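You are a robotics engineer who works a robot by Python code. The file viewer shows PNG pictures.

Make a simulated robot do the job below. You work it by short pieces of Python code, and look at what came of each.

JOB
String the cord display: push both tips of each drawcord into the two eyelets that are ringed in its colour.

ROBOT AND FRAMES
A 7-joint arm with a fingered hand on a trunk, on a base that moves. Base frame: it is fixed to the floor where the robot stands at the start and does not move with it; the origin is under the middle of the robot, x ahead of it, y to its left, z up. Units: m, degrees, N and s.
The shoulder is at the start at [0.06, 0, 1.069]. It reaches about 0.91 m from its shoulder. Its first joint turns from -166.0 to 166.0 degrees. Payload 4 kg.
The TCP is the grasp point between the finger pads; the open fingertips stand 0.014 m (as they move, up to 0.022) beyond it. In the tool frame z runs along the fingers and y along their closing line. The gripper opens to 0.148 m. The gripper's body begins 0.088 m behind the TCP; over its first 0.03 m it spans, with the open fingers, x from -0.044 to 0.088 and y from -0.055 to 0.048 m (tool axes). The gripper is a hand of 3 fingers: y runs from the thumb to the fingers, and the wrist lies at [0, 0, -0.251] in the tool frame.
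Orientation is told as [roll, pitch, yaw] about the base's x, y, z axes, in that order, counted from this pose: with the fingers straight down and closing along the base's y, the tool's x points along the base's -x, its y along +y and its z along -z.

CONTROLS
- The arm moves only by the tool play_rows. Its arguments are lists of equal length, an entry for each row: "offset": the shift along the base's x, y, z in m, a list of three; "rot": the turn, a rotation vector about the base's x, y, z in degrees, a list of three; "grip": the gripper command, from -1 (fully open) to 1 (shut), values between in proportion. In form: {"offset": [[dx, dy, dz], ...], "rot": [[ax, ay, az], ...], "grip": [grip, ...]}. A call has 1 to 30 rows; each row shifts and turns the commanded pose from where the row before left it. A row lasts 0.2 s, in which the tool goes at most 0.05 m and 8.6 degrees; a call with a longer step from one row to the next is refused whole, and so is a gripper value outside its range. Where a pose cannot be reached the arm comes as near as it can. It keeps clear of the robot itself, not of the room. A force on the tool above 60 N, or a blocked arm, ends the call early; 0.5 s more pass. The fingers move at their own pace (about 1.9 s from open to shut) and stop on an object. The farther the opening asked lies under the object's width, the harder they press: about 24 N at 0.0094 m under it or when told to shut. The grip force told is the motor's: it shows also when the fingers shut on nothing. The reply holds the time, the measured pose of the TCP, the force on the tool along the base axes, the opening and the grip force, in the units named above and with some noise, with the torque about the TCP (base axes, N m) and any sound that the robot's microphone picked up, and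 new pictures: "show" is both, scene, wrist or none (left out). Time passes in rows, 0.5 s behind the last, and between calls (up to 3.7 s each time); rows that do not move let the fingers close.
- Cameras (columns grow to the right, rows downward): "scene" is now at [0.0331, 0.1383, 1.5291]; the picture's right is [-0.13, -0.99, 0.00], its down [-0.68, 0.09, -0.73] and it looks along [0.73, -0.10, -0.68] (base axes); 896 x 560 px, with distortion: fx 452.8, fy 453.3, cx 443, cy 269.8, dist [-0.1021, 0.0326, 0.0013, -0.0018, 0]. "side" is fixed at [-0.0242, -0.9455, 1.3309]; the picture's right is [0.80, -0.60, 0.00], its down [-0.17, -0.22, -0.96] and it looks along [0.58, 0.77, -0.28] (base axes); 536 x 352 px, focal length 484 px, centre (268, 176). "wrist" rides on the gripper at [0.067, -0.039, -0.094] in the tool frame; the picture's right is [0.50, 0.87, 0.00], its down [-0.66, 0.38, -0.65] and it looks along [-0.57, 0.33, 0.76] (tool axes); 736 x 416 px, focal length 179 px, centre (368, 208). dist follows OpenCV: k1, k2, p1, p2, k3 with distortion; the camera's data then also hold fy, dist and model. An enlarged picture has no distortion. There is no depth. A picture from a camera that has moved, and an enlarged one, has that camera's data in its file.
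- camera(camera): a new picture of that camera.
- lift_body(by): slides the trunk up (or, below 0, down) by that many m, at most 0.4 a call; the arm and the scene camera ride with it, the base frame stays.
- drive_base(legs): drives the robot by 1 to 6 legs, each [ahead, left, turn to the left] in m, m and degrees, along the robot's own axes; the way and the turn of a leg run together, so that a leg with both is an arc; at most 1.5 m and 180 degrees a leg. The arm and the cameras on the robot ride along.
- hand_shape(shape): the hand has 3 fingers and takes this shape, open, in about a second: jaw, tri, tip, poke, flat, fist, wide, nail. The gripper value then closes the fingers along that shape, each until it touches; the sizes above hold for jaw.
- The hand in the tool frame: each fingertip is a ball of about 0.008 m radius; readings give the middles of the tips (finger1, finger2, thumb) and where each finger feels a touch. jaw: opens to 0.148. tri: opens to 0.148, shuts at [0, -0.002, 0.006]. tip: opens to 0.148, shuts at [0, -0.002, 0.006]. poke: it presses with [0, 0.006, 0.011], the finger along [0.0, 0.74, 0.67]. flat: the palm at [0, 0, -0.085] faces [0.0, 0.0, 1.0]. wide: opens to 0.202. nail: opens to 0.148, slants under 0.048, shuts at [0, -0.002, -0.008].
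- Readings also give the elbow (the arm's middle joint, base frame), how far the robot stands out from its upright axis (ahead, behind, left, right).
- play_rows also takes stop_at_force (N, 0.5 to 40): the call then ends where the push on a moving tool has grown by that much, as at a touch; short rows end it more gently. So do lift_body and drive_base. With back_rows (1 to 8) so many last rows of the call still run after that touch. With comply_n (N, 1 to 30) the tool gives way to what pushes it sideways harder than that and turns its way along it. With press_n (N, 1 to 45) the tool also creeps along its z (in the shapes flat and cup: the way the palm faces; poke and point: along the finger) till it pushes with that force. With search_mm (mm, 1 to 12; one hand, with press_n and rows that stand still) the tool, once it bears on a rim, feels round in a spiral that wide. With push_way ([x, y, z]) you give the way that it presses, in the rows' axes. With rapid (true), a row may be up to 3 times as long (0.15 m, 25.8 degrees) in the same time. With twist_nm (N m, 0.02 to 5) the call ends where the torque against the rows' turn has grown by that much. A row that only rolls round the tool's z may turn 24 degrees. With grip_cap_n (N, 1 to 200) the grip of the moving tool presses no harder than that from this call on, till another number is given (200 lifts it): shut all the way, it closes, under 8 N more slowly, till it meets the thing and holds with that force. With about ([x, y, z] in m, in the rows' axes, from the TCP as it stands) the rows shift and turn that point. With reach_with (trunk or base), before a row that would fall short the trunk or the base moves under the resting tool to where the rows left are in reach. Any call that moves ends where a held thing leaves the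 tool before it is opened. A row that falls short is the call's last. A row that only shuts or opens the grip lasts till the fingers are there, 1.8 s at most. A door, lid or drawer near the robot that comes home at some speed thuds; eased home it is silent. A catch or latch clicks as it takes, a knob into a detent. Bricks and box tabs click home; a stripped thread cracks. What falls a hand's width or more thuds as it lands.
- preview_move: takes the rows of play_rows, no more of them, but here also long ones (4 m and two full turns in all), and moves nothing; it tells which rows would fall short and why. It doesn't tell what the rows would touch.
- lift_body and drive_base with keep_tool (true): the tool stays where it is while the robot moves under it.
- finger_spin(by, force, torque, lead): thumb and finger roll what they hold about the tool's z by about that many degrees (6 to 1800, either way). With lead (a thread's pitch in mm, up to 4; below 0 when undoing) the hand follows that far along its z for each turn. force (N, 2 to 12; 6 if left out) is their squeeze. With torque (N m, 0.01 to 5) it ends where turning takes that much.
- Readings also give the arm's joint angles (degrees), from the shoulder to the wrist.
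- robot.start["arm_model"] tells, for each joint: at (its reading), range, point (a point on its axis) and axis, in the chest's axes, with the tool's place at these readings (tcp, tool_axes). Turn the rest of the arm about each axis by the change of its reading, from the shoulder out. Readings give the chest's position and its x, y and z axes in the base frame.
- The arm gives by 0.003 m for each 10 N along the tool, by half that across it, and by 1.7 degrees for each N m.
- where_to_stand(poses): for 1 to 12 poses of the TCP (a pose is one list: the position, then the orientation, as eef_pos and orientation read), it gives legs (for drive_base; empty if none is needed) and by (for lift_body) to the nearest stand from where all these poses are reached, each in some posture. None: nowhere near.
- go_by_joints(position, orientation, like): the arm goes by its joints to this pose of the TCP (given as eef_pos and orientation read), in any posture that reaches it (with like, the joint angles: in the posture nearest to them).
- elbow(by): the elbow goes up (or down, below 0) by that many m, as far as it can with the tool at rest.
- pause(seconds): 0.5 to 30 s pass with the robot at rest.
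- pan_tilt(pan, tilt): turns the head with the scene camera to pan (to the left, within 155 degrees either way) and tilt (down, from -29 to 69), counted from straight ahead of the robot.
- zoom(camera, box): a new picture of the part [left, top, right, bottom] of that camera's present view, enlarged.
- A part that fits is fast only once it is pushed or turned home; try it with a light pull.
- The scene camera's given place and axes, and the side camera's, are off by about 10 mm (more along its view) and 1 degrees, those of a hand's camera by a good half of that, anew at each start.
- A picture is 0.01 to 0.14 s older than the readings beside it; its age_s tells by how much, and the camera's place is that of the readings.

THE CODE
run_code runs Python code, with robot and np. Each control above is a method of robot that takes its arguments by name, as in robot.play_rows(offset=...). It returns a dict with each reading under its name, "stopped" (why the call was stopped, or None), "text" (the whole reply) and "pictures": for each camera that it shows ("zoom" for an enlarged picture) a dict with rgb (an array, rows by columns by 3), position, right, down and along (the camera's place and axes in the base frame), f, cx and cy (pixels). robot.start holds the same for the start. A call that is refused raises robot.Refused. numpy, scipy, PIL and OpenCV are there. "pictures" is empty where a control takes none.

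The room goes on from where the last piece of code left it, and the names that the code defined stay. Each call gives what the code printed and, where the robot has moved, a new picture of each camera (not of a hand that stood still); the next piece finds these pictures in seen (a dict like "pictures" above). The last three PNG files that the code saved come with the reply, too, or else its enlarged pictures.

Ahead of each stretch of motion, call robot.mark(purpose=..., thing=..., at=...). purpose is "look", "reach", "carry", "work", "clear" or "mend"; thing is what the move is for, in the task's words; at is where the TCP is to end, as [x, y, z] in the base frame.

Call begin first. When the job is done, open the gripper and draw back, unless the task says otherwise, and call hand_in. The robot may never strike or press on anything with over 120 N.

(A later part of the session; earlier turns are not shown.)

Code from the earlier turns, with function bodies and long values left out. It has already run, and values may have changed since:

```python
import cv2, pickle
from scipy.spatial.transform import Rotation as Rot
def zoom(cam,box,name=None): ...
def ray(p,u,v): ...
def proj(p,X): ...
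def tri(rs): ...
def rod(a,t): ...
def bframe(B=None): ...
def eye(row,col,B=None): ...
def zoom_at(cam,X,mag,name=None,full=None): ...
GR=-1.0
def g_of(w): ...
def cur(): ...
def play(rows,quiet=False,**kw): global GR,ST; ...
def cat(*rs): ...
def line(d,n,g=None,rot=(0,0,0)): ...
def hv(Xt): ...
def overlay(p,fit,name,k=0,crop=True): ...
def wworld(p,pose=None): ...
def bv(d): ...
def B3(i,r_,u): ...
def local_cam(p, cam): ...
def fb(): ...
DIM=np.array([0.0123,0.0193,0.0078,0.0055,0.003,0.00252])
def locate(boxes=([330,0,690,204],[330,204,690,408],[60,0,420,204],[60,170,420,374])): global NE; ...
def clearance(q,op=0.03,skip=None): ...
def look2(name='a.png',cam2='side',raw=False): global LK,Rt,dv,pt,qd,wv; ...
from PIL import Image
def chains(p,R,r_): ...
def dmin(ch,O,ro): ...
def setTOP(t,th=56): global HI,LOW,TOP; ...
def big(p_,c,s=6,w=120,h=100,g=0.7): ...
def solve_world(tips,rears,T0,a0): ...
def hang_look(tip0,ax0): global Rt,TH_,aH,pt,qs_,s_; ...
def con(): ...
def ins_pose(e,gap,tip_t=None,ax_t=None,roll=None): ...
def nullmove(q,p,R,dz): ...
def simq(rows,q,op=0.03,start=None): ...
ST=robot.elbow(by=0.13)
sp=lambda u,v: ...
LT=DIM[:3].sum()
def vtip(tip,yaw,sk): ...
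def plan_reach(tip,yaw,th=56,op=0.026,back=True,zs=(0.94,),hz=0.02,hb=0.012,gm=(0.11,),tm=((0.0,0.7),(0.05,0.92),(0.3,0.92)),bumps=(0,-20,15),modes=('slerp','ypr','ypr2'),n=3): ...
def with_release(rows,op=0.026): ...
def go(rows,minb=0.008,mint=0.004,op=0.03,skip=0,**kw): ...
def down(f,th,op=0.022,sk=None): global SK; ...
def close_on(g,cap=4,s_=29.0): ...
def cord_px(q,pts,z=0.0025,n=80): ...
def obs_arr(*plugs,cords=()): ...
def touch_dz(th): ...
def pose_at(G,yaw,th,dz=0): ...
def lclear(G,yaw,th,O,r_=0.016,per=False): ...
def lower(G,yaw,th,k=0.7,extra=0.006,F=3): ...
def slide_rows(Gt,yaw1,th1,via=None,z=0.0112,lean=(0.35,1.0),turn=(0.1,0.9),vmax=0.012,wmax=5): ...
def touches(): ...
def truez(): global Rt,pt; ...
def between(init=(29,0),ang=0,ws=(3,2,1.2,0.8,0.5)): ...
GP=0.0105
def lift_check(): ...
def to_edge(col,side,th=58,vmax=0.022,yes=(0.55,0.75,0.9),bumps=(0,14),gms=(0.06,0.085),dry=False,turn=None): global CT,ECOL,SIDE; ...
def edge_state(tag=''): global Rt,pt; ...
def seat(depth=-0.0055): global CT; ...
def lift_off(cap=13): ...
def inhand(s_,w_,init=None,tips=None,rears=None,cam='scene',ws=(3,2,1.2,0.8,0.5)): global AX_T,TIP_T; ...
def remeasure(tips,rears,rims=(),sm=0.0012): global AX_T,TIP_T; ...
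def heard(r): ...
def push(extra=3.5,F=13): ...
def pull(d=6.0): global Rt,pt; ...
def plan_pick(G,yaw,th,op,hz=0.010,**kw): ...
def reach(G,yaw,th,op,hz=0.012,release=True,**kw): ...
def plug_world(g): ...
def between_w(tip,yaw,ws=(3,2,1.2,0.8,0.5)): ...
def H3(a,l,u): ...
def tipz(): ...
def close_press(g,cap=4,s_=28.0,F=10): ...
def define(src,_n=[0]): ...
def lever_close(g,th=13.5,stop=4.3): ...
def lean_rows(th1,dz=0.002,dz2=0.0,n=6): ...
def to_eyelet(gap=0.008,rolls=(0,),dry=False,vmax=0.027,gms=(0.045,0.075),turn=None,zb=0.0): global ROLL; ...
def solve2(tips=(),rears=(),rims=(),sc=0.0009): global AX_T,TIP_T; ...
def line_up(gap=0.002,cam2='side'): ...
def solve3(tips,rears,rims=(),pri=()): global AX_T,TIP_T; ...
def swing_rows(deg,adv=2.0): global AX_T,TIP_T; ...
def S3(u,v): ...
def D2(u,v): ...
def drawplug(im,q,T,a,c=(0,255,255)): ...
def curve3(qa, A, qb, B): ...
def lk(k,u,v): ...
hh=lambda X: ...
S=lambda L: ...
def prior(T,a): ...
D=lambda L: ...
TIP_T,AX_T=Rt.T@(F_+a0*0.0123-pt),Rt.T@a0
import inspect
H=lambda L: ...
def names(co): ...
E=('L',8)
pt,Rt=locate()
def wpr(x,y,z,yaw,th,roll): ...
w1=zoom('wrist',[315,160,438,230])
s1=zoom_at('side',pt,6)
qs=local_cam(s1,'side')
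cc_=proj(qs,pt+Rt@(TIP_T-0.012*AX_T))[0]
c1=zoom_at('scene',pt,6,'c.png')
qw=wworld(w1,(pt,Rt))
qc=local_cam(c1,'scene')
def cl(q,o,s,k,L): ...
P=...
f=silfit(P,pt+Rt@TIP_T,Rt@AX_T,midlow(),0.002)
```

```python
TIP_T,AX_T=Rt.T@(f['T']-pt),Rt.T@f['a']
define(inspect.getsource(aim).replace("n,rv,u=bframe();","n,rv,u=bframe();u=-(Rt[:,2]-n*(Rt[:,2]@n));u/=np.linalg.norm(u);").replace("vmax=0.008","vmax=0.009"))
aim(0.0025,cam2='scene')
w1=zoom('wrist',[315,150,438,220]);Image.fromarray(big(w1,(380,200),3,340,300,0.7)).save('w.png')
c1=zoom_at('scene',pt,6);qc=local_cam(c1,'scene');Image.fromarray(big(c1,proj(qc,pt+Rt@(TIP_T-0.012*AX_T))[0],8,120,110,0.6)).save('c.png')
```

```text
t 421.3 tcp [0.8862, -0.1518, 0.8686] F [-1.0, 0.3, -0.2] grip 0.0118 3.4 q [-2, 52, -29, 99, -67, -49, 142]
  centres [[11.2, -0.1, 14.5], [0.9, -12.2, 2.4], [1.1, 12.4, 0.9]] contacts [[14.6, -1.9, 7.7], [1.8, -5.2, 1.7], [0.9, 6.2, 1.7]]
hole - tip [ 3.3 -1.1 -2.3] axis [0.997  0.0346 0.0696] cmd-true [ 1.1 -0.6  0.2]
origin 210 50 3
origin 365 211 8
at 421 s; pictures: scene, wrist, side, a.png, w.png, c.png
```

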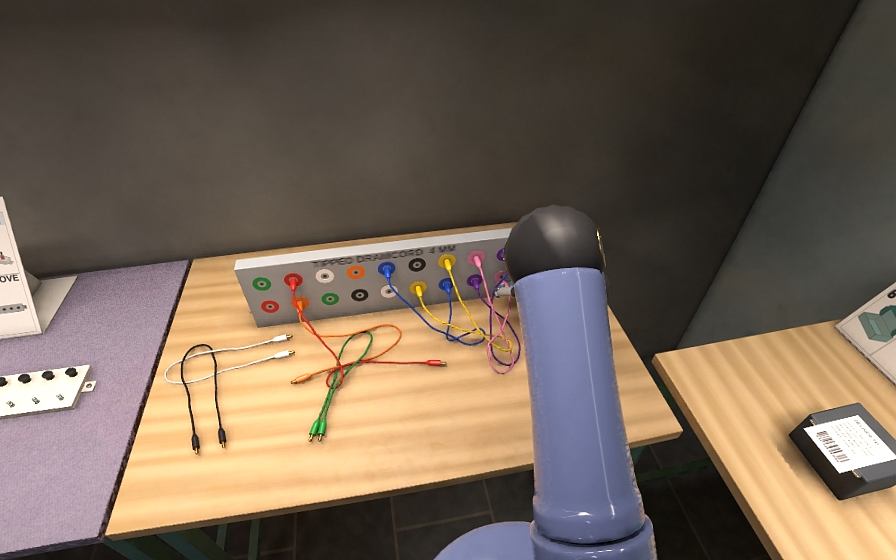

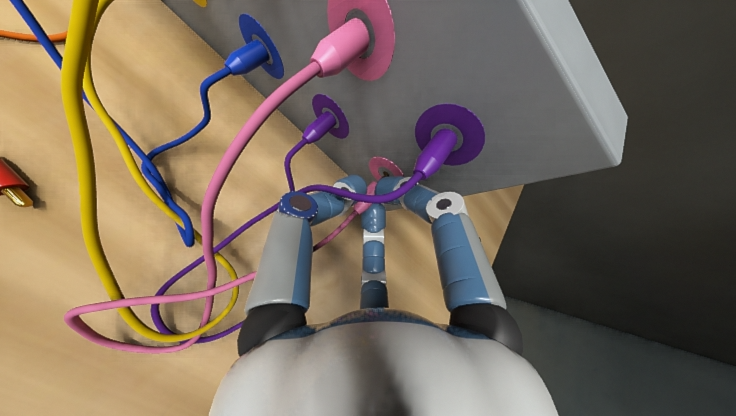

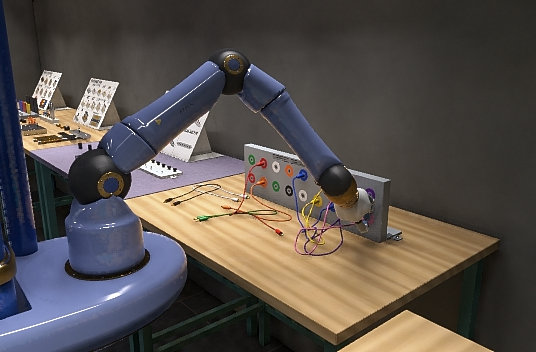

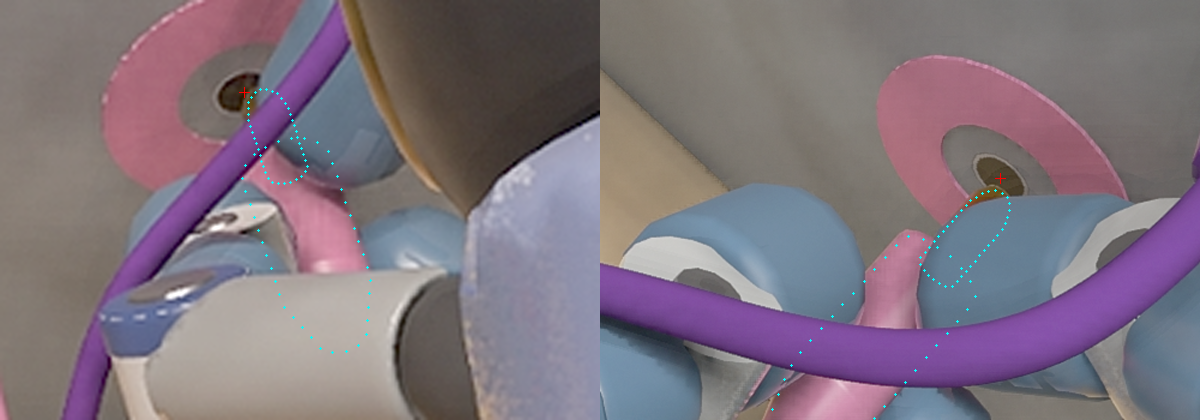

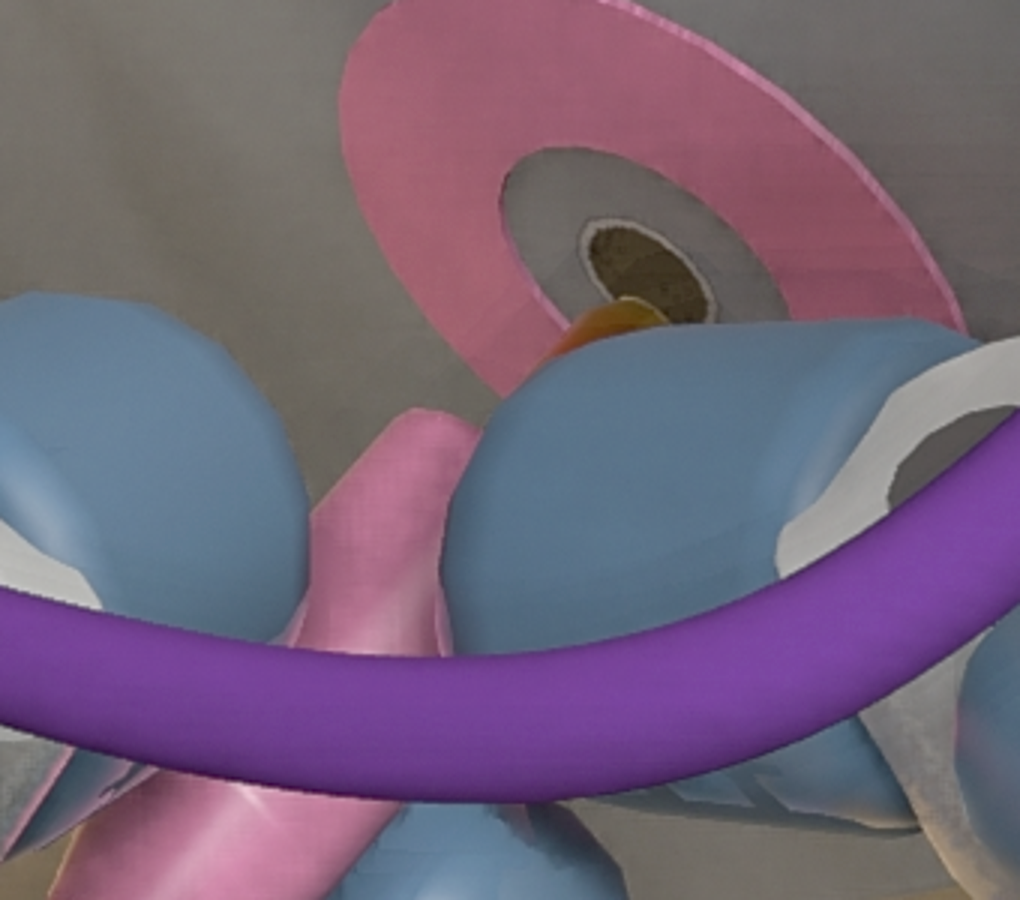

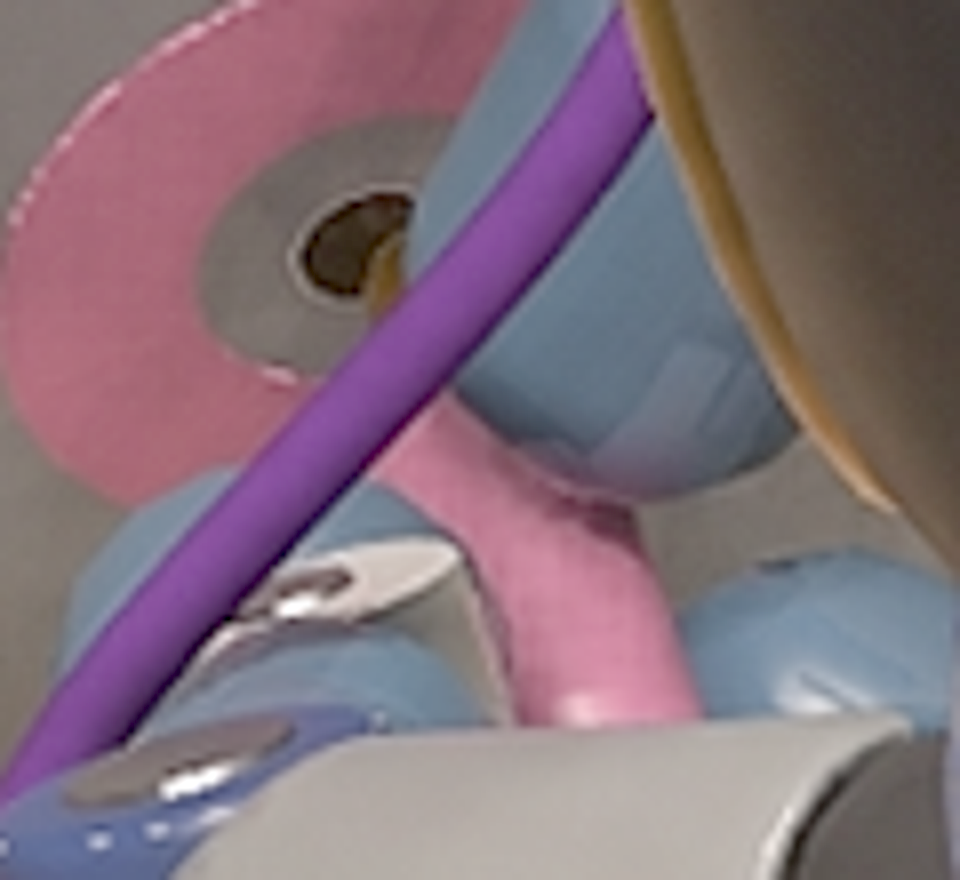

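```python
qw=wworld(w1,(pt,Rt));s1=zoom_at('side',pt,6);qs=local_cam(s1,'side');cc_=proj(qs,pt+Rt@(TIP_T-0.012*AX_T))[0];Image.fromarray(big(s1,cc_,8,110,90,0.55)).save('s.png')
P=cl(qw,(210,50),3,0,[(312,512),(355,465),(405,411),(440,412),(480,432),(400,803),(350,860),(48,895),(78,828)])+cl(qw,(210,50),3,1,[(548,360),(585,315),(625,297),(650,303),(668,322)])+cl(qc,(365,211),8,0,[(638,512),(672,620),(703,712)])+cl(qc,(365,211),8,1,[(368,322),(364,290),(378,250),(398,237)])
f=silfit(P,pt+Rt@TIP_T,Rt@AX_T,midlow(),0.001)
Image.fromarray(np.hstack([cv2.resize(overlay(q,f,None,k),(500,400)) for k,q in enumerate([qw,qc,qs])])).save('a.png');print(hv(Rt.T@(midlow()-pt)),bv(midlow()-eye(*E)),[bv(pt+Rt@t-eye(*E)) for t in touches()])
```

```text
origin 230 137 8
  hole-tip [ 3.6 -0.4 -3.4] axis [0.9975 0.0295 0.0639] hand [28.5  0.3  4.5] off z 46.2 scale [0.017 0.036] sd [0.4 0.2 0.7] res 1.5
[1.  0.1 1.6] [-31.2  -0.4   1.7] [array([-17.4,   3.7,   6. ]), array([-30.4,   4.5,  -0.4]), array([-31.3,  -6. ,   4.1])]
at 421 s; pictures: s.png, a.png
```

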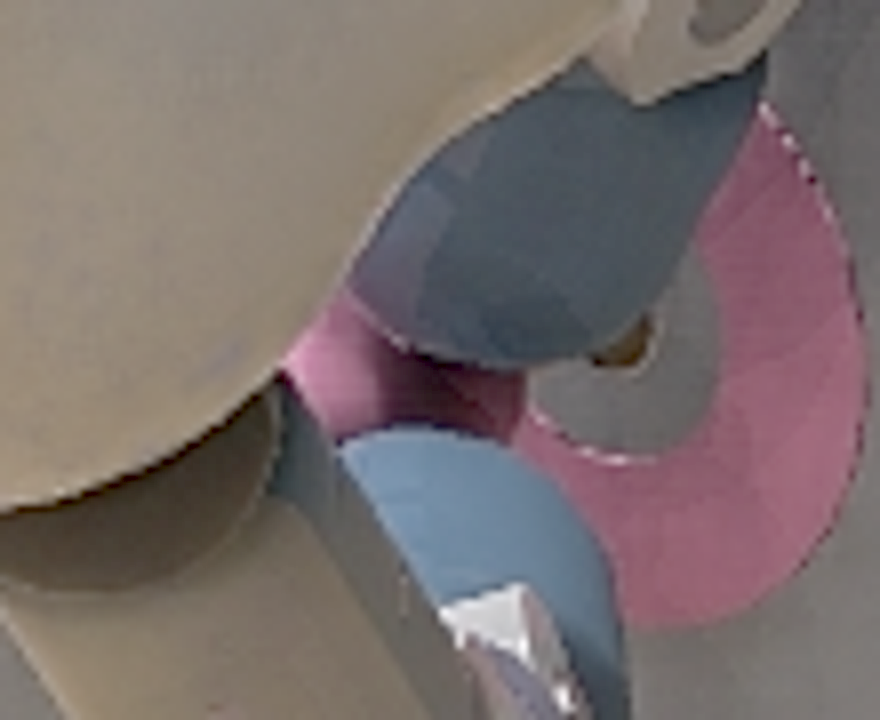

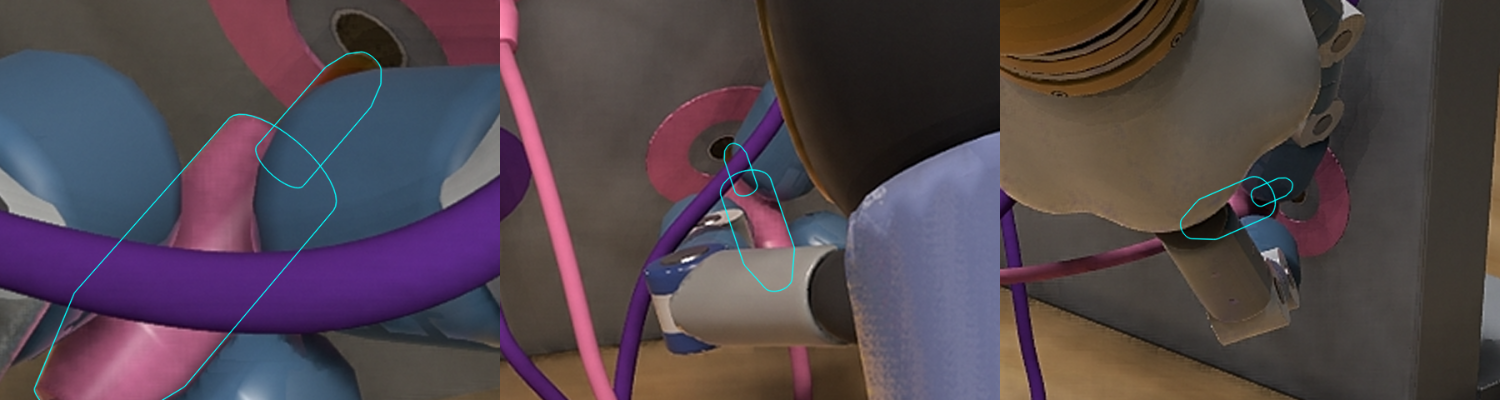

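```python
P2=P+cl(qs,(230,137),8,0,[(529,378),(525,412),(513,440)])
f=silfit(P2,f['T'],f['a'],midlow(),0.001)
Image.fromarray(np.hstack([cv2.resize(overlay(q,f,None,k),(500,400)) for k,q in enumerate([qw,qc,qs])])).save('a.png')
```

```text
hole-tip [ 2.9 -0.6 -2.4] axis [0.9967 0.0274 0.0759] hand [29.2 -0.3  3.8] off z 46.7 scale [0.026 0.051] sd [0.2 0.1 0.4] res 1.4
at 421 s; pictures: a.png
```

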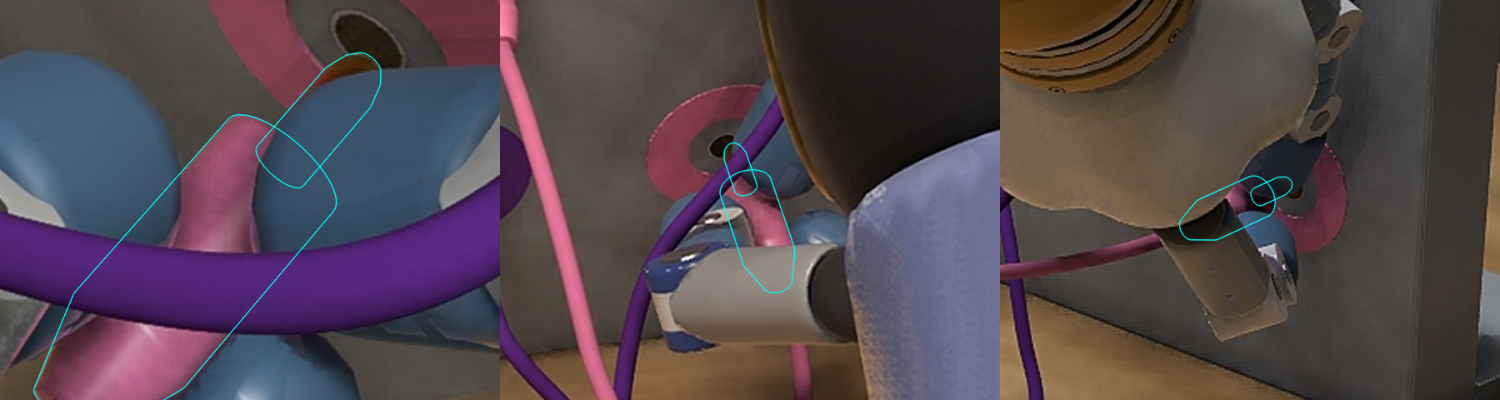

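```python
TIP_T,AX_T=Rt.T@(f['T']-pt),Rt.T@f['a']
play(line(B3(1.3,-0.7,-2.5),1),stop_at_force=4);con();look2('a.png','scene')
```

```text
t 422.0 tcp [0.8891, -0.1526, 0.866] F [0.2, -0.5, -0.4] grip 0.0118 3.5 q [-1, 52, -28, 98, -67, -49, 142]
  centres [[11.2, -0.1, 14.5], [0.9, -12.2, 2.4], [1.1, 12.4, 0.9]] contacts [[14.7, -1.8, 8.0], [2.0, -7.2, 1.2], [1.2, 6.0, 0.7]]
hole - tip [ 1.3 -0.  -0.1] axis [0.9967 0.0278 0.0761] cmd-true [ 0.8 -0.7  0.1]
at 422 s; pictures: scene, wrist, side, a.png
```

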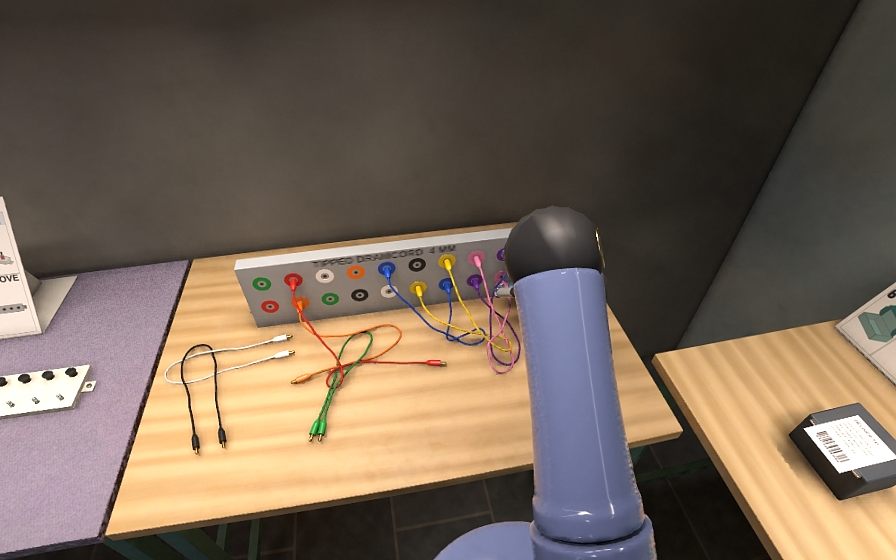

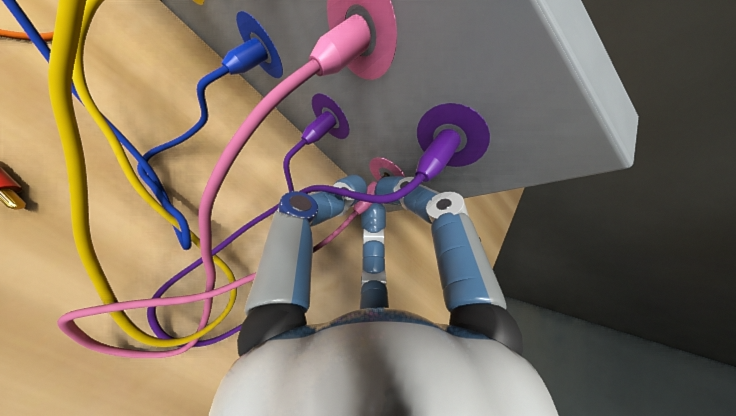

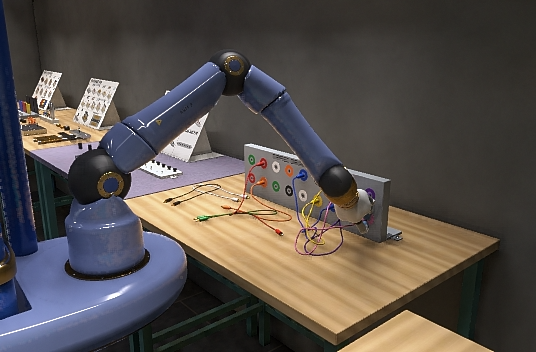

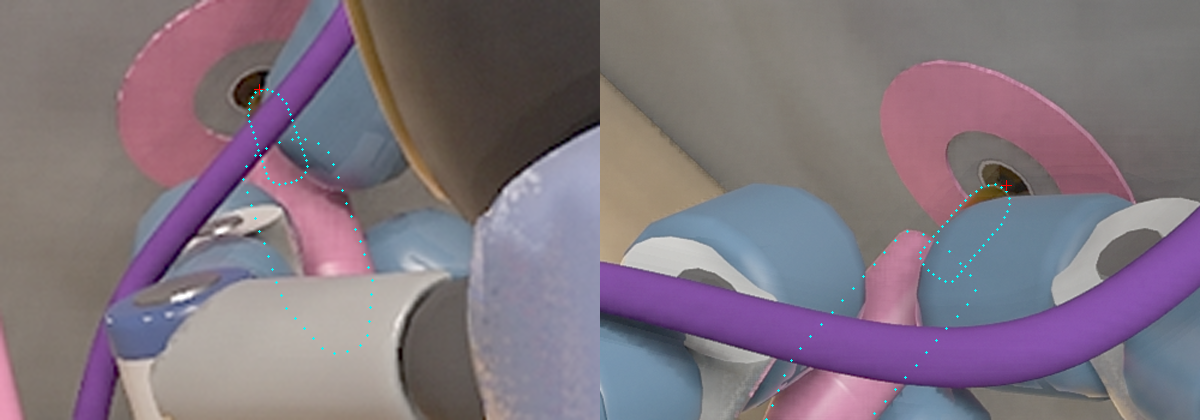

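```python
r=play(line(B3(1.3+7.2,0.1,0.2),3),stop_at_force=6);con();print(fb(),heard(r));look2('a.png','scene')
s1=zoom_at('side',pt,6);qs=local_cam(s1,'side');Image.fromarray(big(s1,proj(qs,eye(*E))[0]-[20,0],5,180,150,0.6)).save('s.png')
```

```text
t 423.1 tcp [0.8983, -0.1502, 0.8661] F [-4.2, 0.0, -0.4] grip 0.0119 3.4 q [-1, 53, -28, 96, -68, -48, 143]
  centres [[10.2, 0.1, 15.1], [0.9, -12.2, 2.4], [1.1, 12.4, 0.9]] contacts [[0.7, -6.3, 0.7], [0.0, 5.8, 0.5]]
[-4.2 -0.3 -0.4] []
hole - tip [-8.  -0.  -1.6] axis [0.9968 0.0271 0.0756] cmd-true [-0.  -0.6 -1.3]
origin 180 104 5
at 423 s; pictures: scene, wrist, side, a.png, s.png
```

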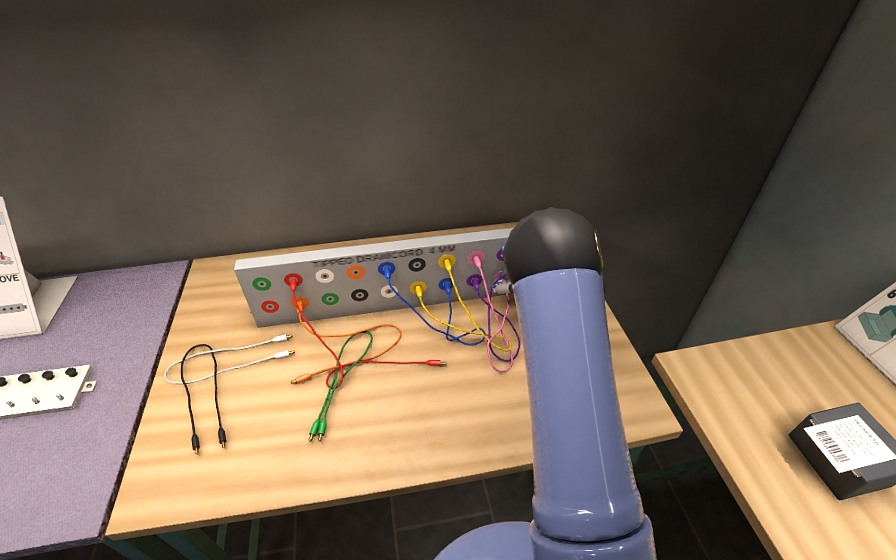

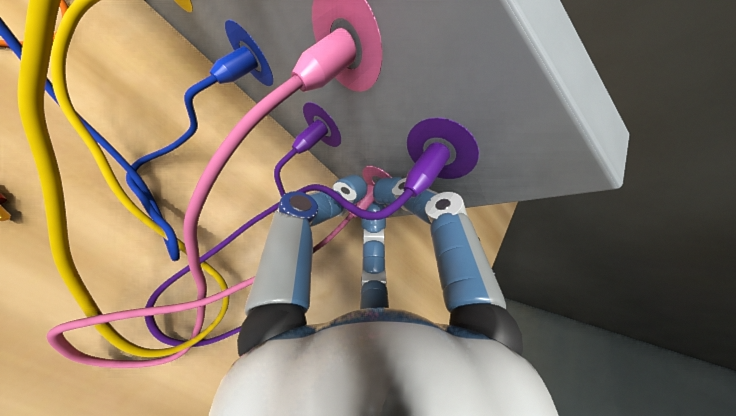

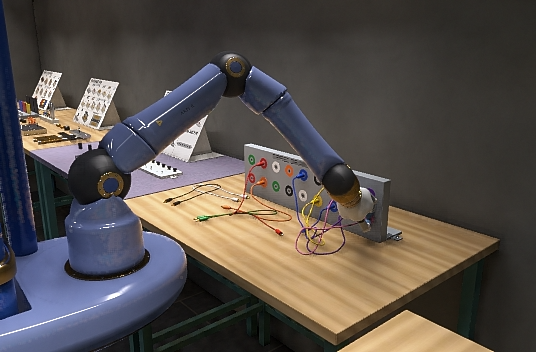

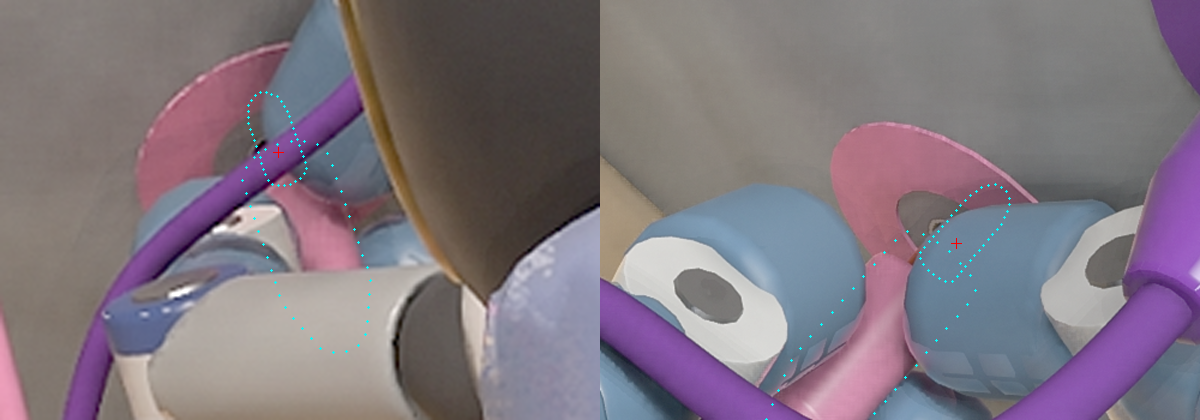

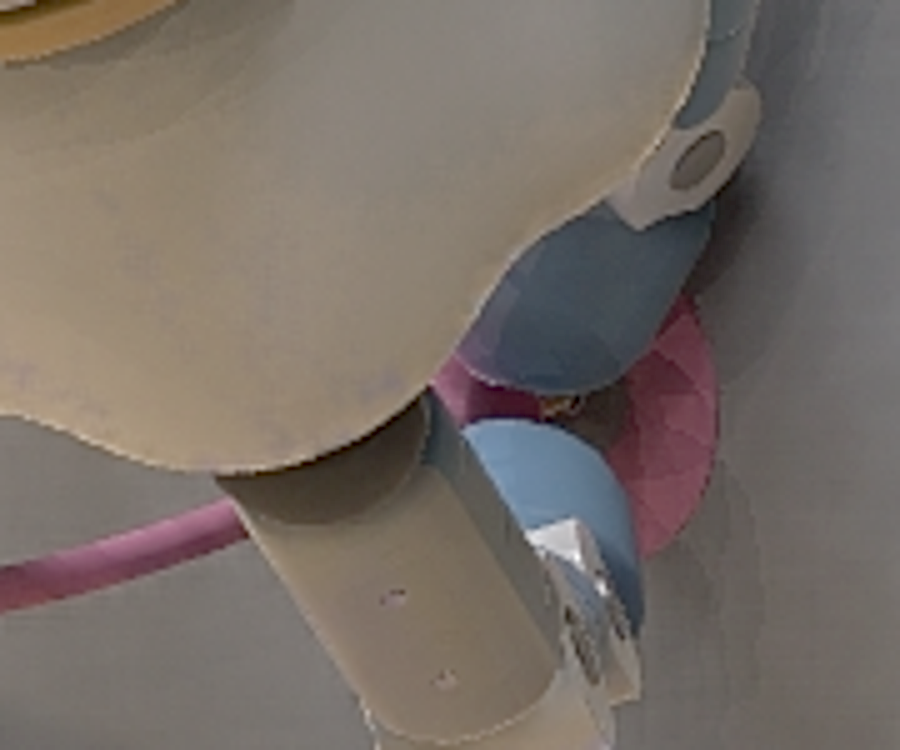

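```python
define('''
def depthfit(P,m=None):
    m=midlow() if m is None else m;h=eye(*E);n,rv,u=bframe();D=DIM*np.array([1,1.02,1.02,1.05,1.05,1]);out=[]
    def un(x):
        a=h-(m+rv*x[1]/1000+u*x[2]/1000);a/=np.linalg.norm(a);return h+a*x[0]/1000,a
    def res(x):
        T,a=un(x);o=[x[1]/0.7,x[2]/1.0]
        for q,k,uv in P:
            s=np.linalg.norm(T-q['position'])/q['f']/0.0003
            if k<2:o.append(sdist(hulls(q,T,a,D)[k],np.array([uv],float))[0][0]*s)
            else:o+=list((proj(q,T-a*D[:3].sum())[0]-uv)*s)
        return np.array(o)
    s=least_squares(res,[6,0,0]);T,a=un(s.x);print('  depth %.1f'%s.x[0],'off',s.x[1:].round(1),'axis',bv(a)/1000,'res',np.abs(s.fun).max().round(1));return T,a
def lkp(k,part,L):return [(LK[k][0],part,np.array([u-600*k,v])/LK[k][1][2]+LK[k][1][:2]) for u,v in L]
''')
T,a=depthfit(lkp(1,0,[(868,262),(880,253),(892,254),(906,261),(880,408),(903,378)])+lkp(0,0,[(358,255),(345,222)])+cl(qs,(180,104),5,0,[(542,402),(540,416)]))
print(bv(midlow()-eye(*E)));w1=zoom('wrist',[315,160,438,230]);im=w1['rgb'].copy();drawplug(im,wworld(w1,(pt,Rt)),T,a);Image.fromarray(im).save('w.png')
```

```text
depth 4.0 off [-0.4 -1.4] axis [0.9974 0.0687 0.022 ] res 1.9
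[-20.2  -1.    0.9]
at 423 s; pictures: w.png
```

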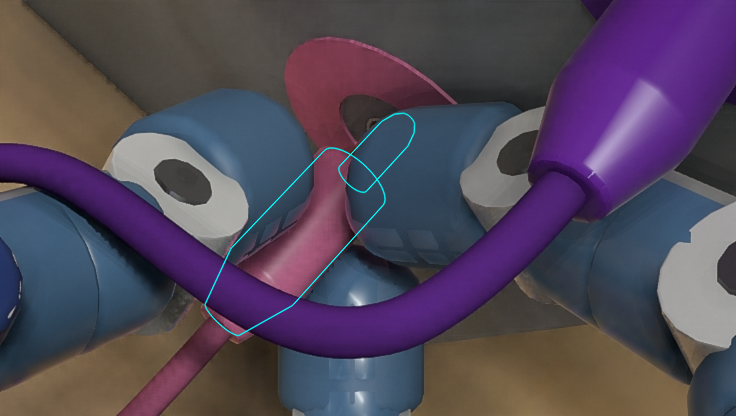

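```python
p,R=cur();n,rv,u=bframe();z=Rt[:,2];k=np.cross(z,n);k/=np.linalg.norm(k);mt=Rt.T@(midlow()-pt);G0=p+R@mt;w=[]
for i,(ang,d) in enumerate([(7,B3(-0.9,0.4,0.2)),(14,B3(-0.9,0.9,0.4))]):
    Rw=rod(k,np.radians(ang))@R;w.append((G0+d-Rw@mt,Rw))
P_=[(p,R)]+w;rows=dict(offset=[(P_[i+1][0]-P_[i][0]).tolist() for i in range(2)],rot=[Rot.from_matrix(P_[i+1][1]@P_[i][1].T).as_rotvec(degrees=True).tolist() for i in range(2)],grip=[g_of(GP)]*2)
print(GR,g_of(GP))
play(cat(rows,line([0,0,0],1,g_of(0.0073))),grip_cap_n=7);con();print(fb())
pt,Rt=locate();TIP_T,AX_T=Rt.T@(T-pt),Rt.T@a;look2('a.png','scene');print(bv(midlow()-eye(*E)))
s1=zoom_at('side',pt,6);qs=local_cam(s1,'side');Image.fromarray(big(s1,proj(qs,eye(*E))[0]-[20,0],5,180,150,0.6)).save('s.png')
```

```text
0.8581081081081081 0.8581081081081081
t 424.3 tcp [0.8954, -0.1511, 0.8701] F [-1.1, 0.5, 0.1] grip 0.0113 3.0 q [-2, 54, -26, 105, -42, -56, 120]
  centres [[8.6, 0.5, 14.3], [0.9, -12.2, 2.4], [1.6, 11.1, 0.9]] contacts [[1.2, -6.1, 0.5], [0.9, 5.8, -0.6]]
[-1.1 -0.6  0.1]
hole - tip [-4.1 -0.3 -0.1] axis [0.9974 0.0685 0.0221] cmd-true [-0.2  0.4 -2.3]
[-20.6  -0.5   2.1]
origin 187 107 5
at 424 s; pictures: scene, wrist, side, a.png, s.png
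```

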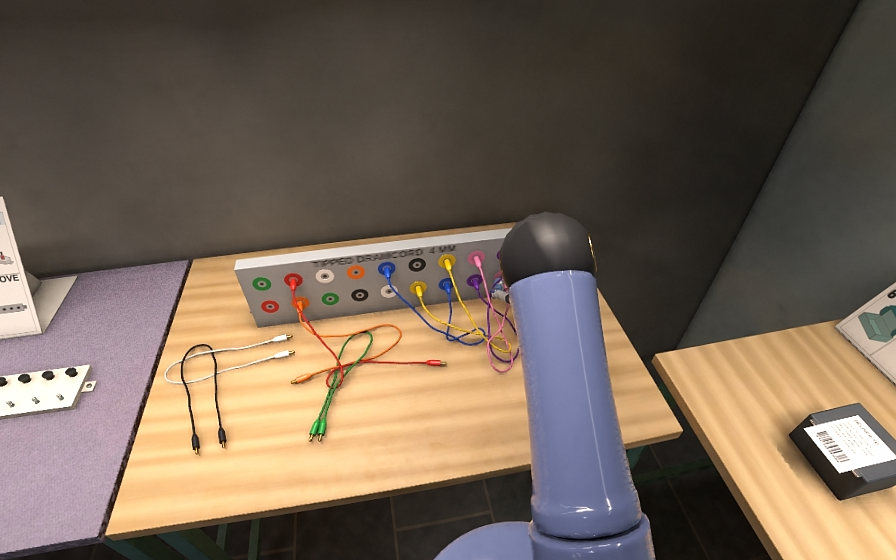

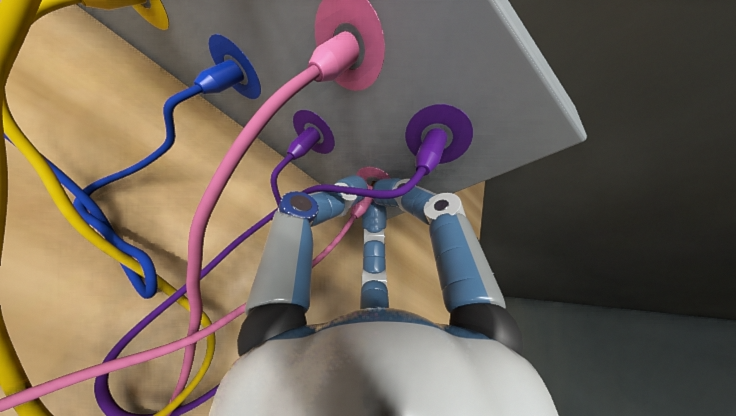

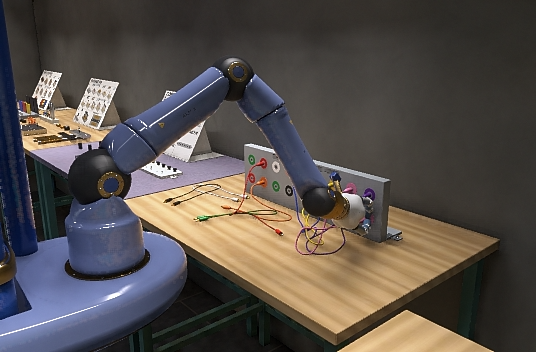

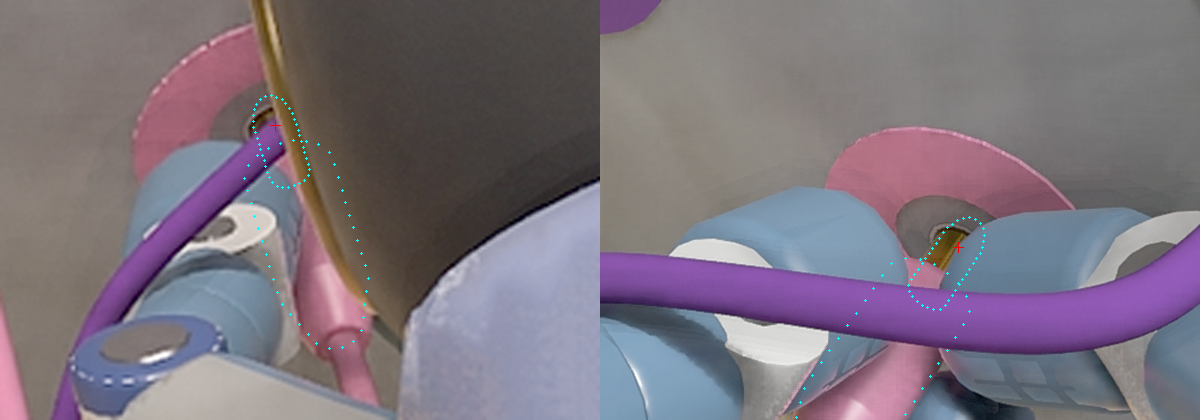

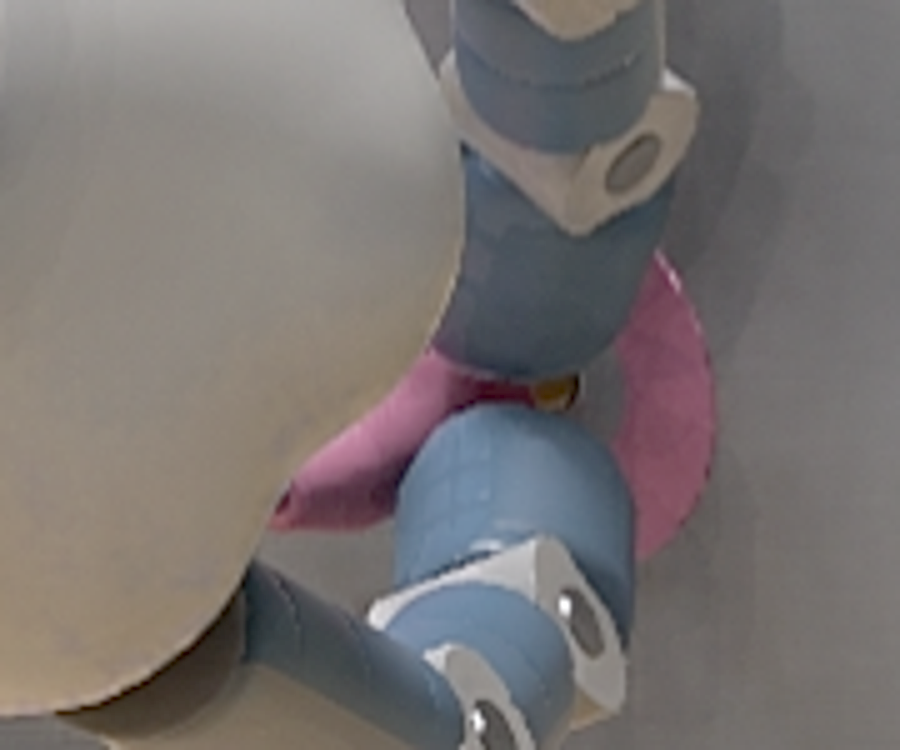

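```python
w1=zoom('wrist',[315,165,438,235]);qw=wworld(w1,(pt,Rt));Image.fromarray(big(w1,(290,250),4,240,200,0.7)).save('w.png');r=robot.camera(camera='wrist');print(r['text'][:400])
```

```text
origin 170 150 4
taken
at 424 s; pictures: w.png
```

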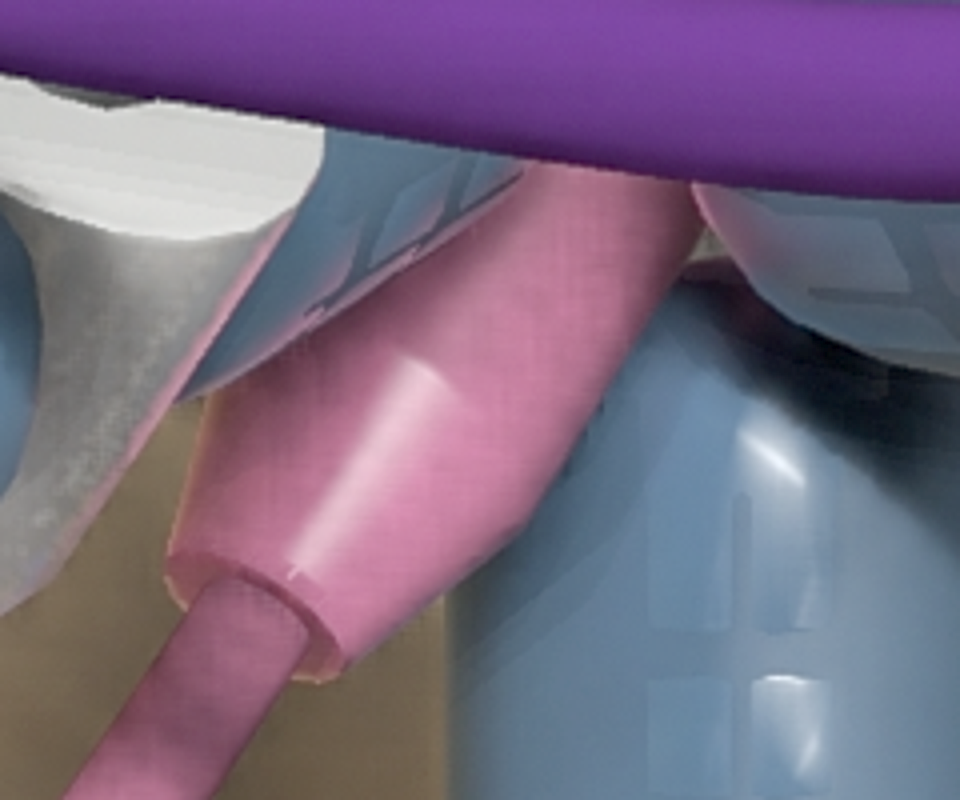

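```python
rs=[ray(qw,170+254/4,150+614/4),lk(0,338,338),ray(qs,187+280/5,107+503/5)]
for S in([0,1,2],[0,2],[1,2]):
    X,e=tri([rs[i] for i in S]);print(bv(X-eye(*E)),np.round(np.array(e)*1000,1),'depth %.1f'%((0.0400-np.linalg.norm(X-eye(*E)))*1000))
print([bv(pt+Rt@np.array(t)-eye(*E)) for t in ST['fingertips']],[bv(pt+Rt@t-eye(*E)) for t in touches()],clearance(np.array(ST['joint angles']),0.011))
```

```text
[-35.   -1.7  -3.2] [0.5 0.7 0.3] depth 4.9
[-35.3  -1.5  -3.3] [0. 0.] depth 4.5
[-34.4  -1.9  -3.4] [0.4 0.4] depth 5.4
[array([-16.1,   4.1,  15.3]), array([-21.2,  10.5,  -1.8]), array([-20. , -11.4,   6.1])] [array([-20.5,   4.2,  -1.1]), array([-20.5,  -7.2,   2.6])] (np.float64(0.0028466196927156694), np.float64(0.03885316097626823))
at 424 s; pictures: none, as the robot has not moved
```

```python
r=play(line(B3(2.8,0.2,0),2),stop_at_force=4.5);con();print(fb(),heard(r));look2('a.png','scene');print(bv(midlow()-eye(*E)))
w1=zoom('wrist',[315,165,438,235]);qw=wworld(w1,(pt,Rt));Image.fromarray(big(w1,(290,250),4,240,200,0.7)).save('w.png')
s1=zoom_at('side',pt,6);qs=local_cam(s1,'side');Image.fromarray(big(s1,proj(qs,eye(*E))[0]-[20,0],5,180,150,0.6)).save('s.png')
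```

```text
t 425.4 tcp [0.8973, -0.1506, 0.8681] F [-5.0, -0.8, 0.3] grip 0.0108 7.1 q [-2, 54, -25, 104, -42, -56, 121]
  centres [[5.7, -0.3, 11.9], [1.7, -11.7, 3.8], [0.8, 10.3, 2.9]] contacts [[4.7, -0.9, 6.4], [1.8, -5.7, 2.2], [0.6, 4.9, 0.7]]
[-5.   0.5  0.3] []
hole - tip [-5.6 -0.4  0.9] axis [0.9974 0.0681 0.0218] cmd-true [ 1.   0.4 -1.3]
[-19.5   0.5   2.6]
origin 170 150 4
origin 183 104 5
at 426 s; pictures: scene, wrist, side, a.png, w.png, s.png
```

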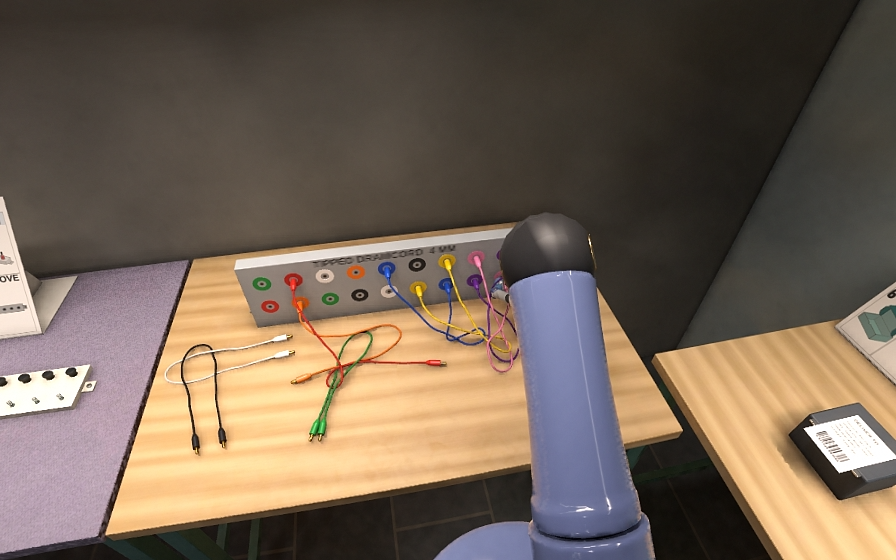

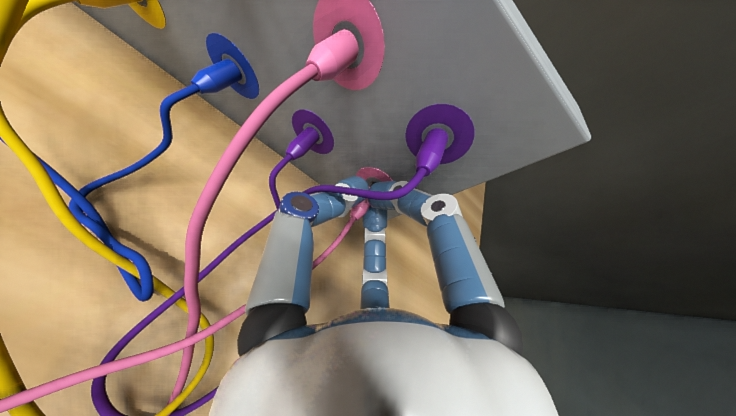

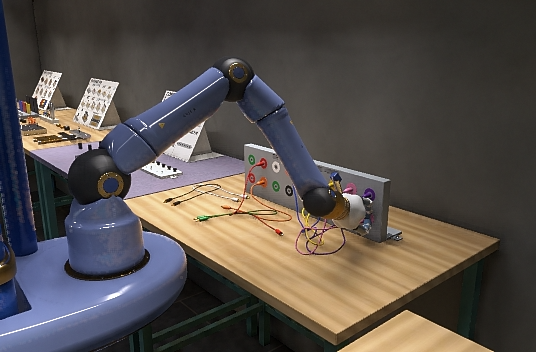

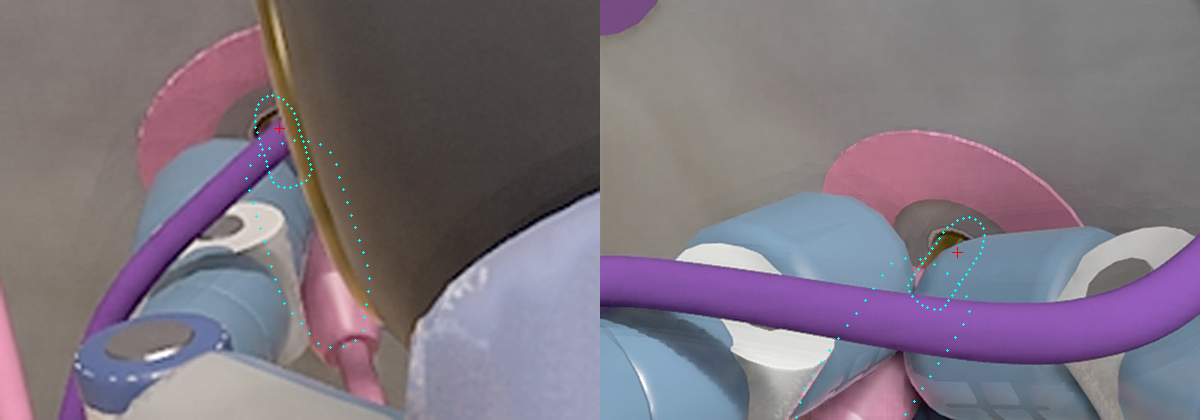

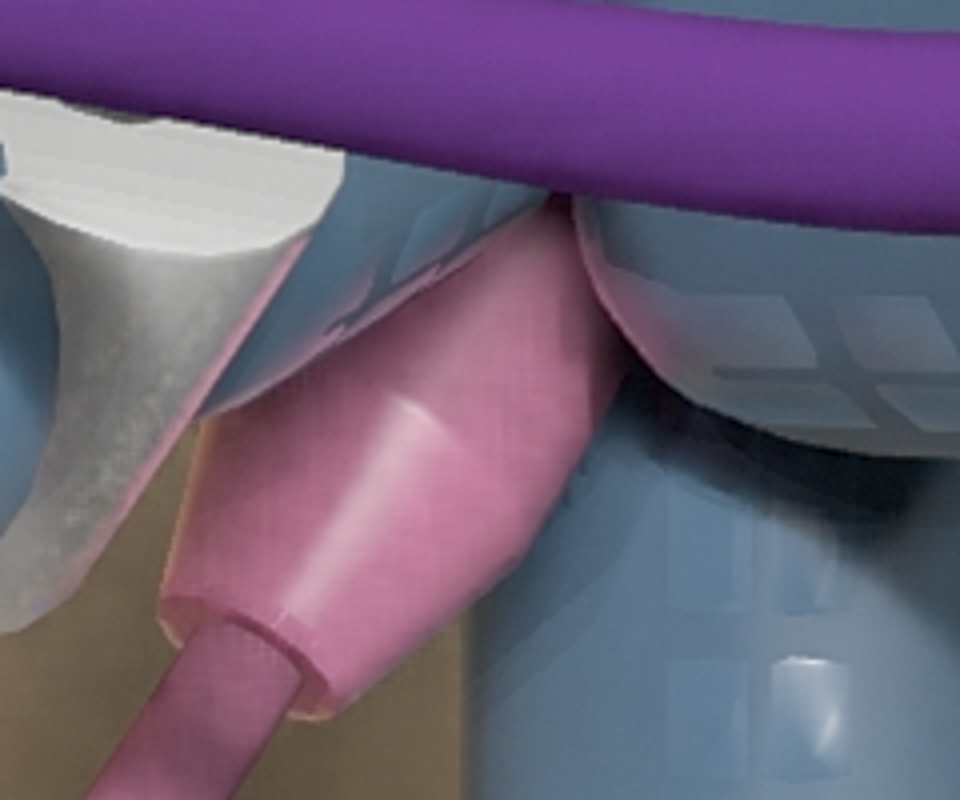

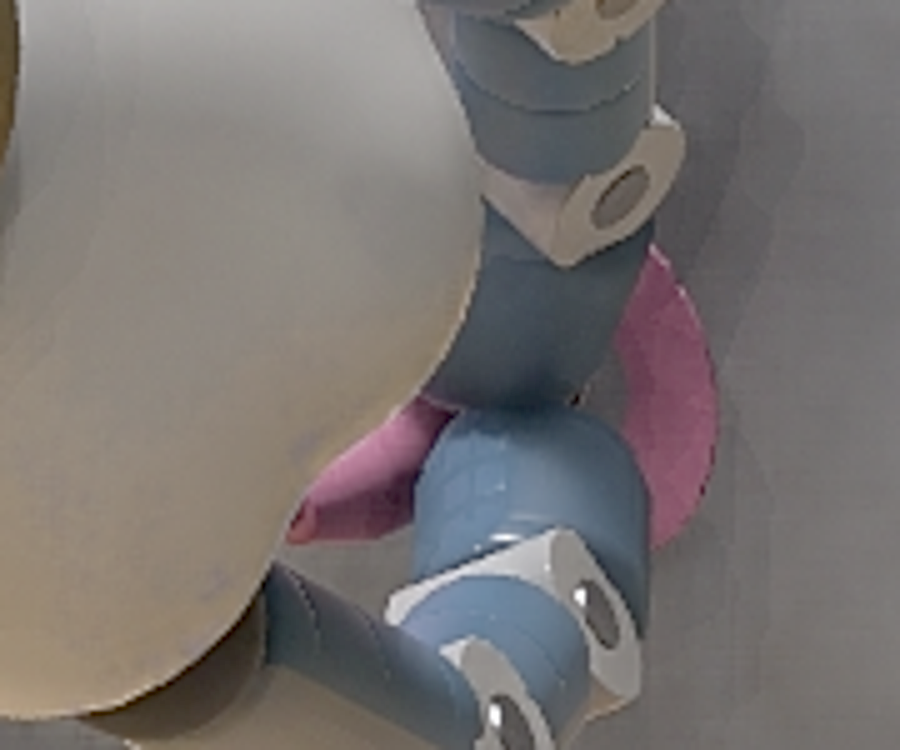

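```python
rs=[ray(qw,170+247/4,150+657/4),lk(0,345,351),ray(qs,183+297/5,104+520/5)]
for S in([0,1,2],[0,2],[1,2]):
    X,e=tri([rs[i] for i in S]);print(bv(X-eye(*E)),np.round(np.array(e)*1000,1),'depth %.1f'%((0.0400-np.linalg.norm(X-eye(*E)))*1000))
print([bv(pt+Rt@np.array(t)-eye(*E)) for t in ST['fingertips']],[bv(pt+Rt@t-eye(*E)) for t in touches()],clearance(np.array(ST['joint angles']),0.007),ST['torque'])
```

```text
[-34.5  -0.9  -5.1] [0.5 0.5 0.1] depth 5.1
[-34.9  -0.6  -5. ] [0. 0.] depth 4.8
[-33.9  -1.2  -5.4] [0.1 0.1] depth 5.6
[array([-17. ,   3.8,  11.3]), array([-19.2,  10.9,  -1.2]), array([-19.8,  -9.8,   6.5])] [array([-16.8,   2.2,   5.9]), array([-18.7,   4.7,  -0.3]), array([-19.6,  -5.7,   2.3])] (np.float64(0.002732475207482708), np.float64(0.03808701974915485)) [0.02, 0.02, 0.03]
at 426 s; pictures: none, as the robot has not moved
```

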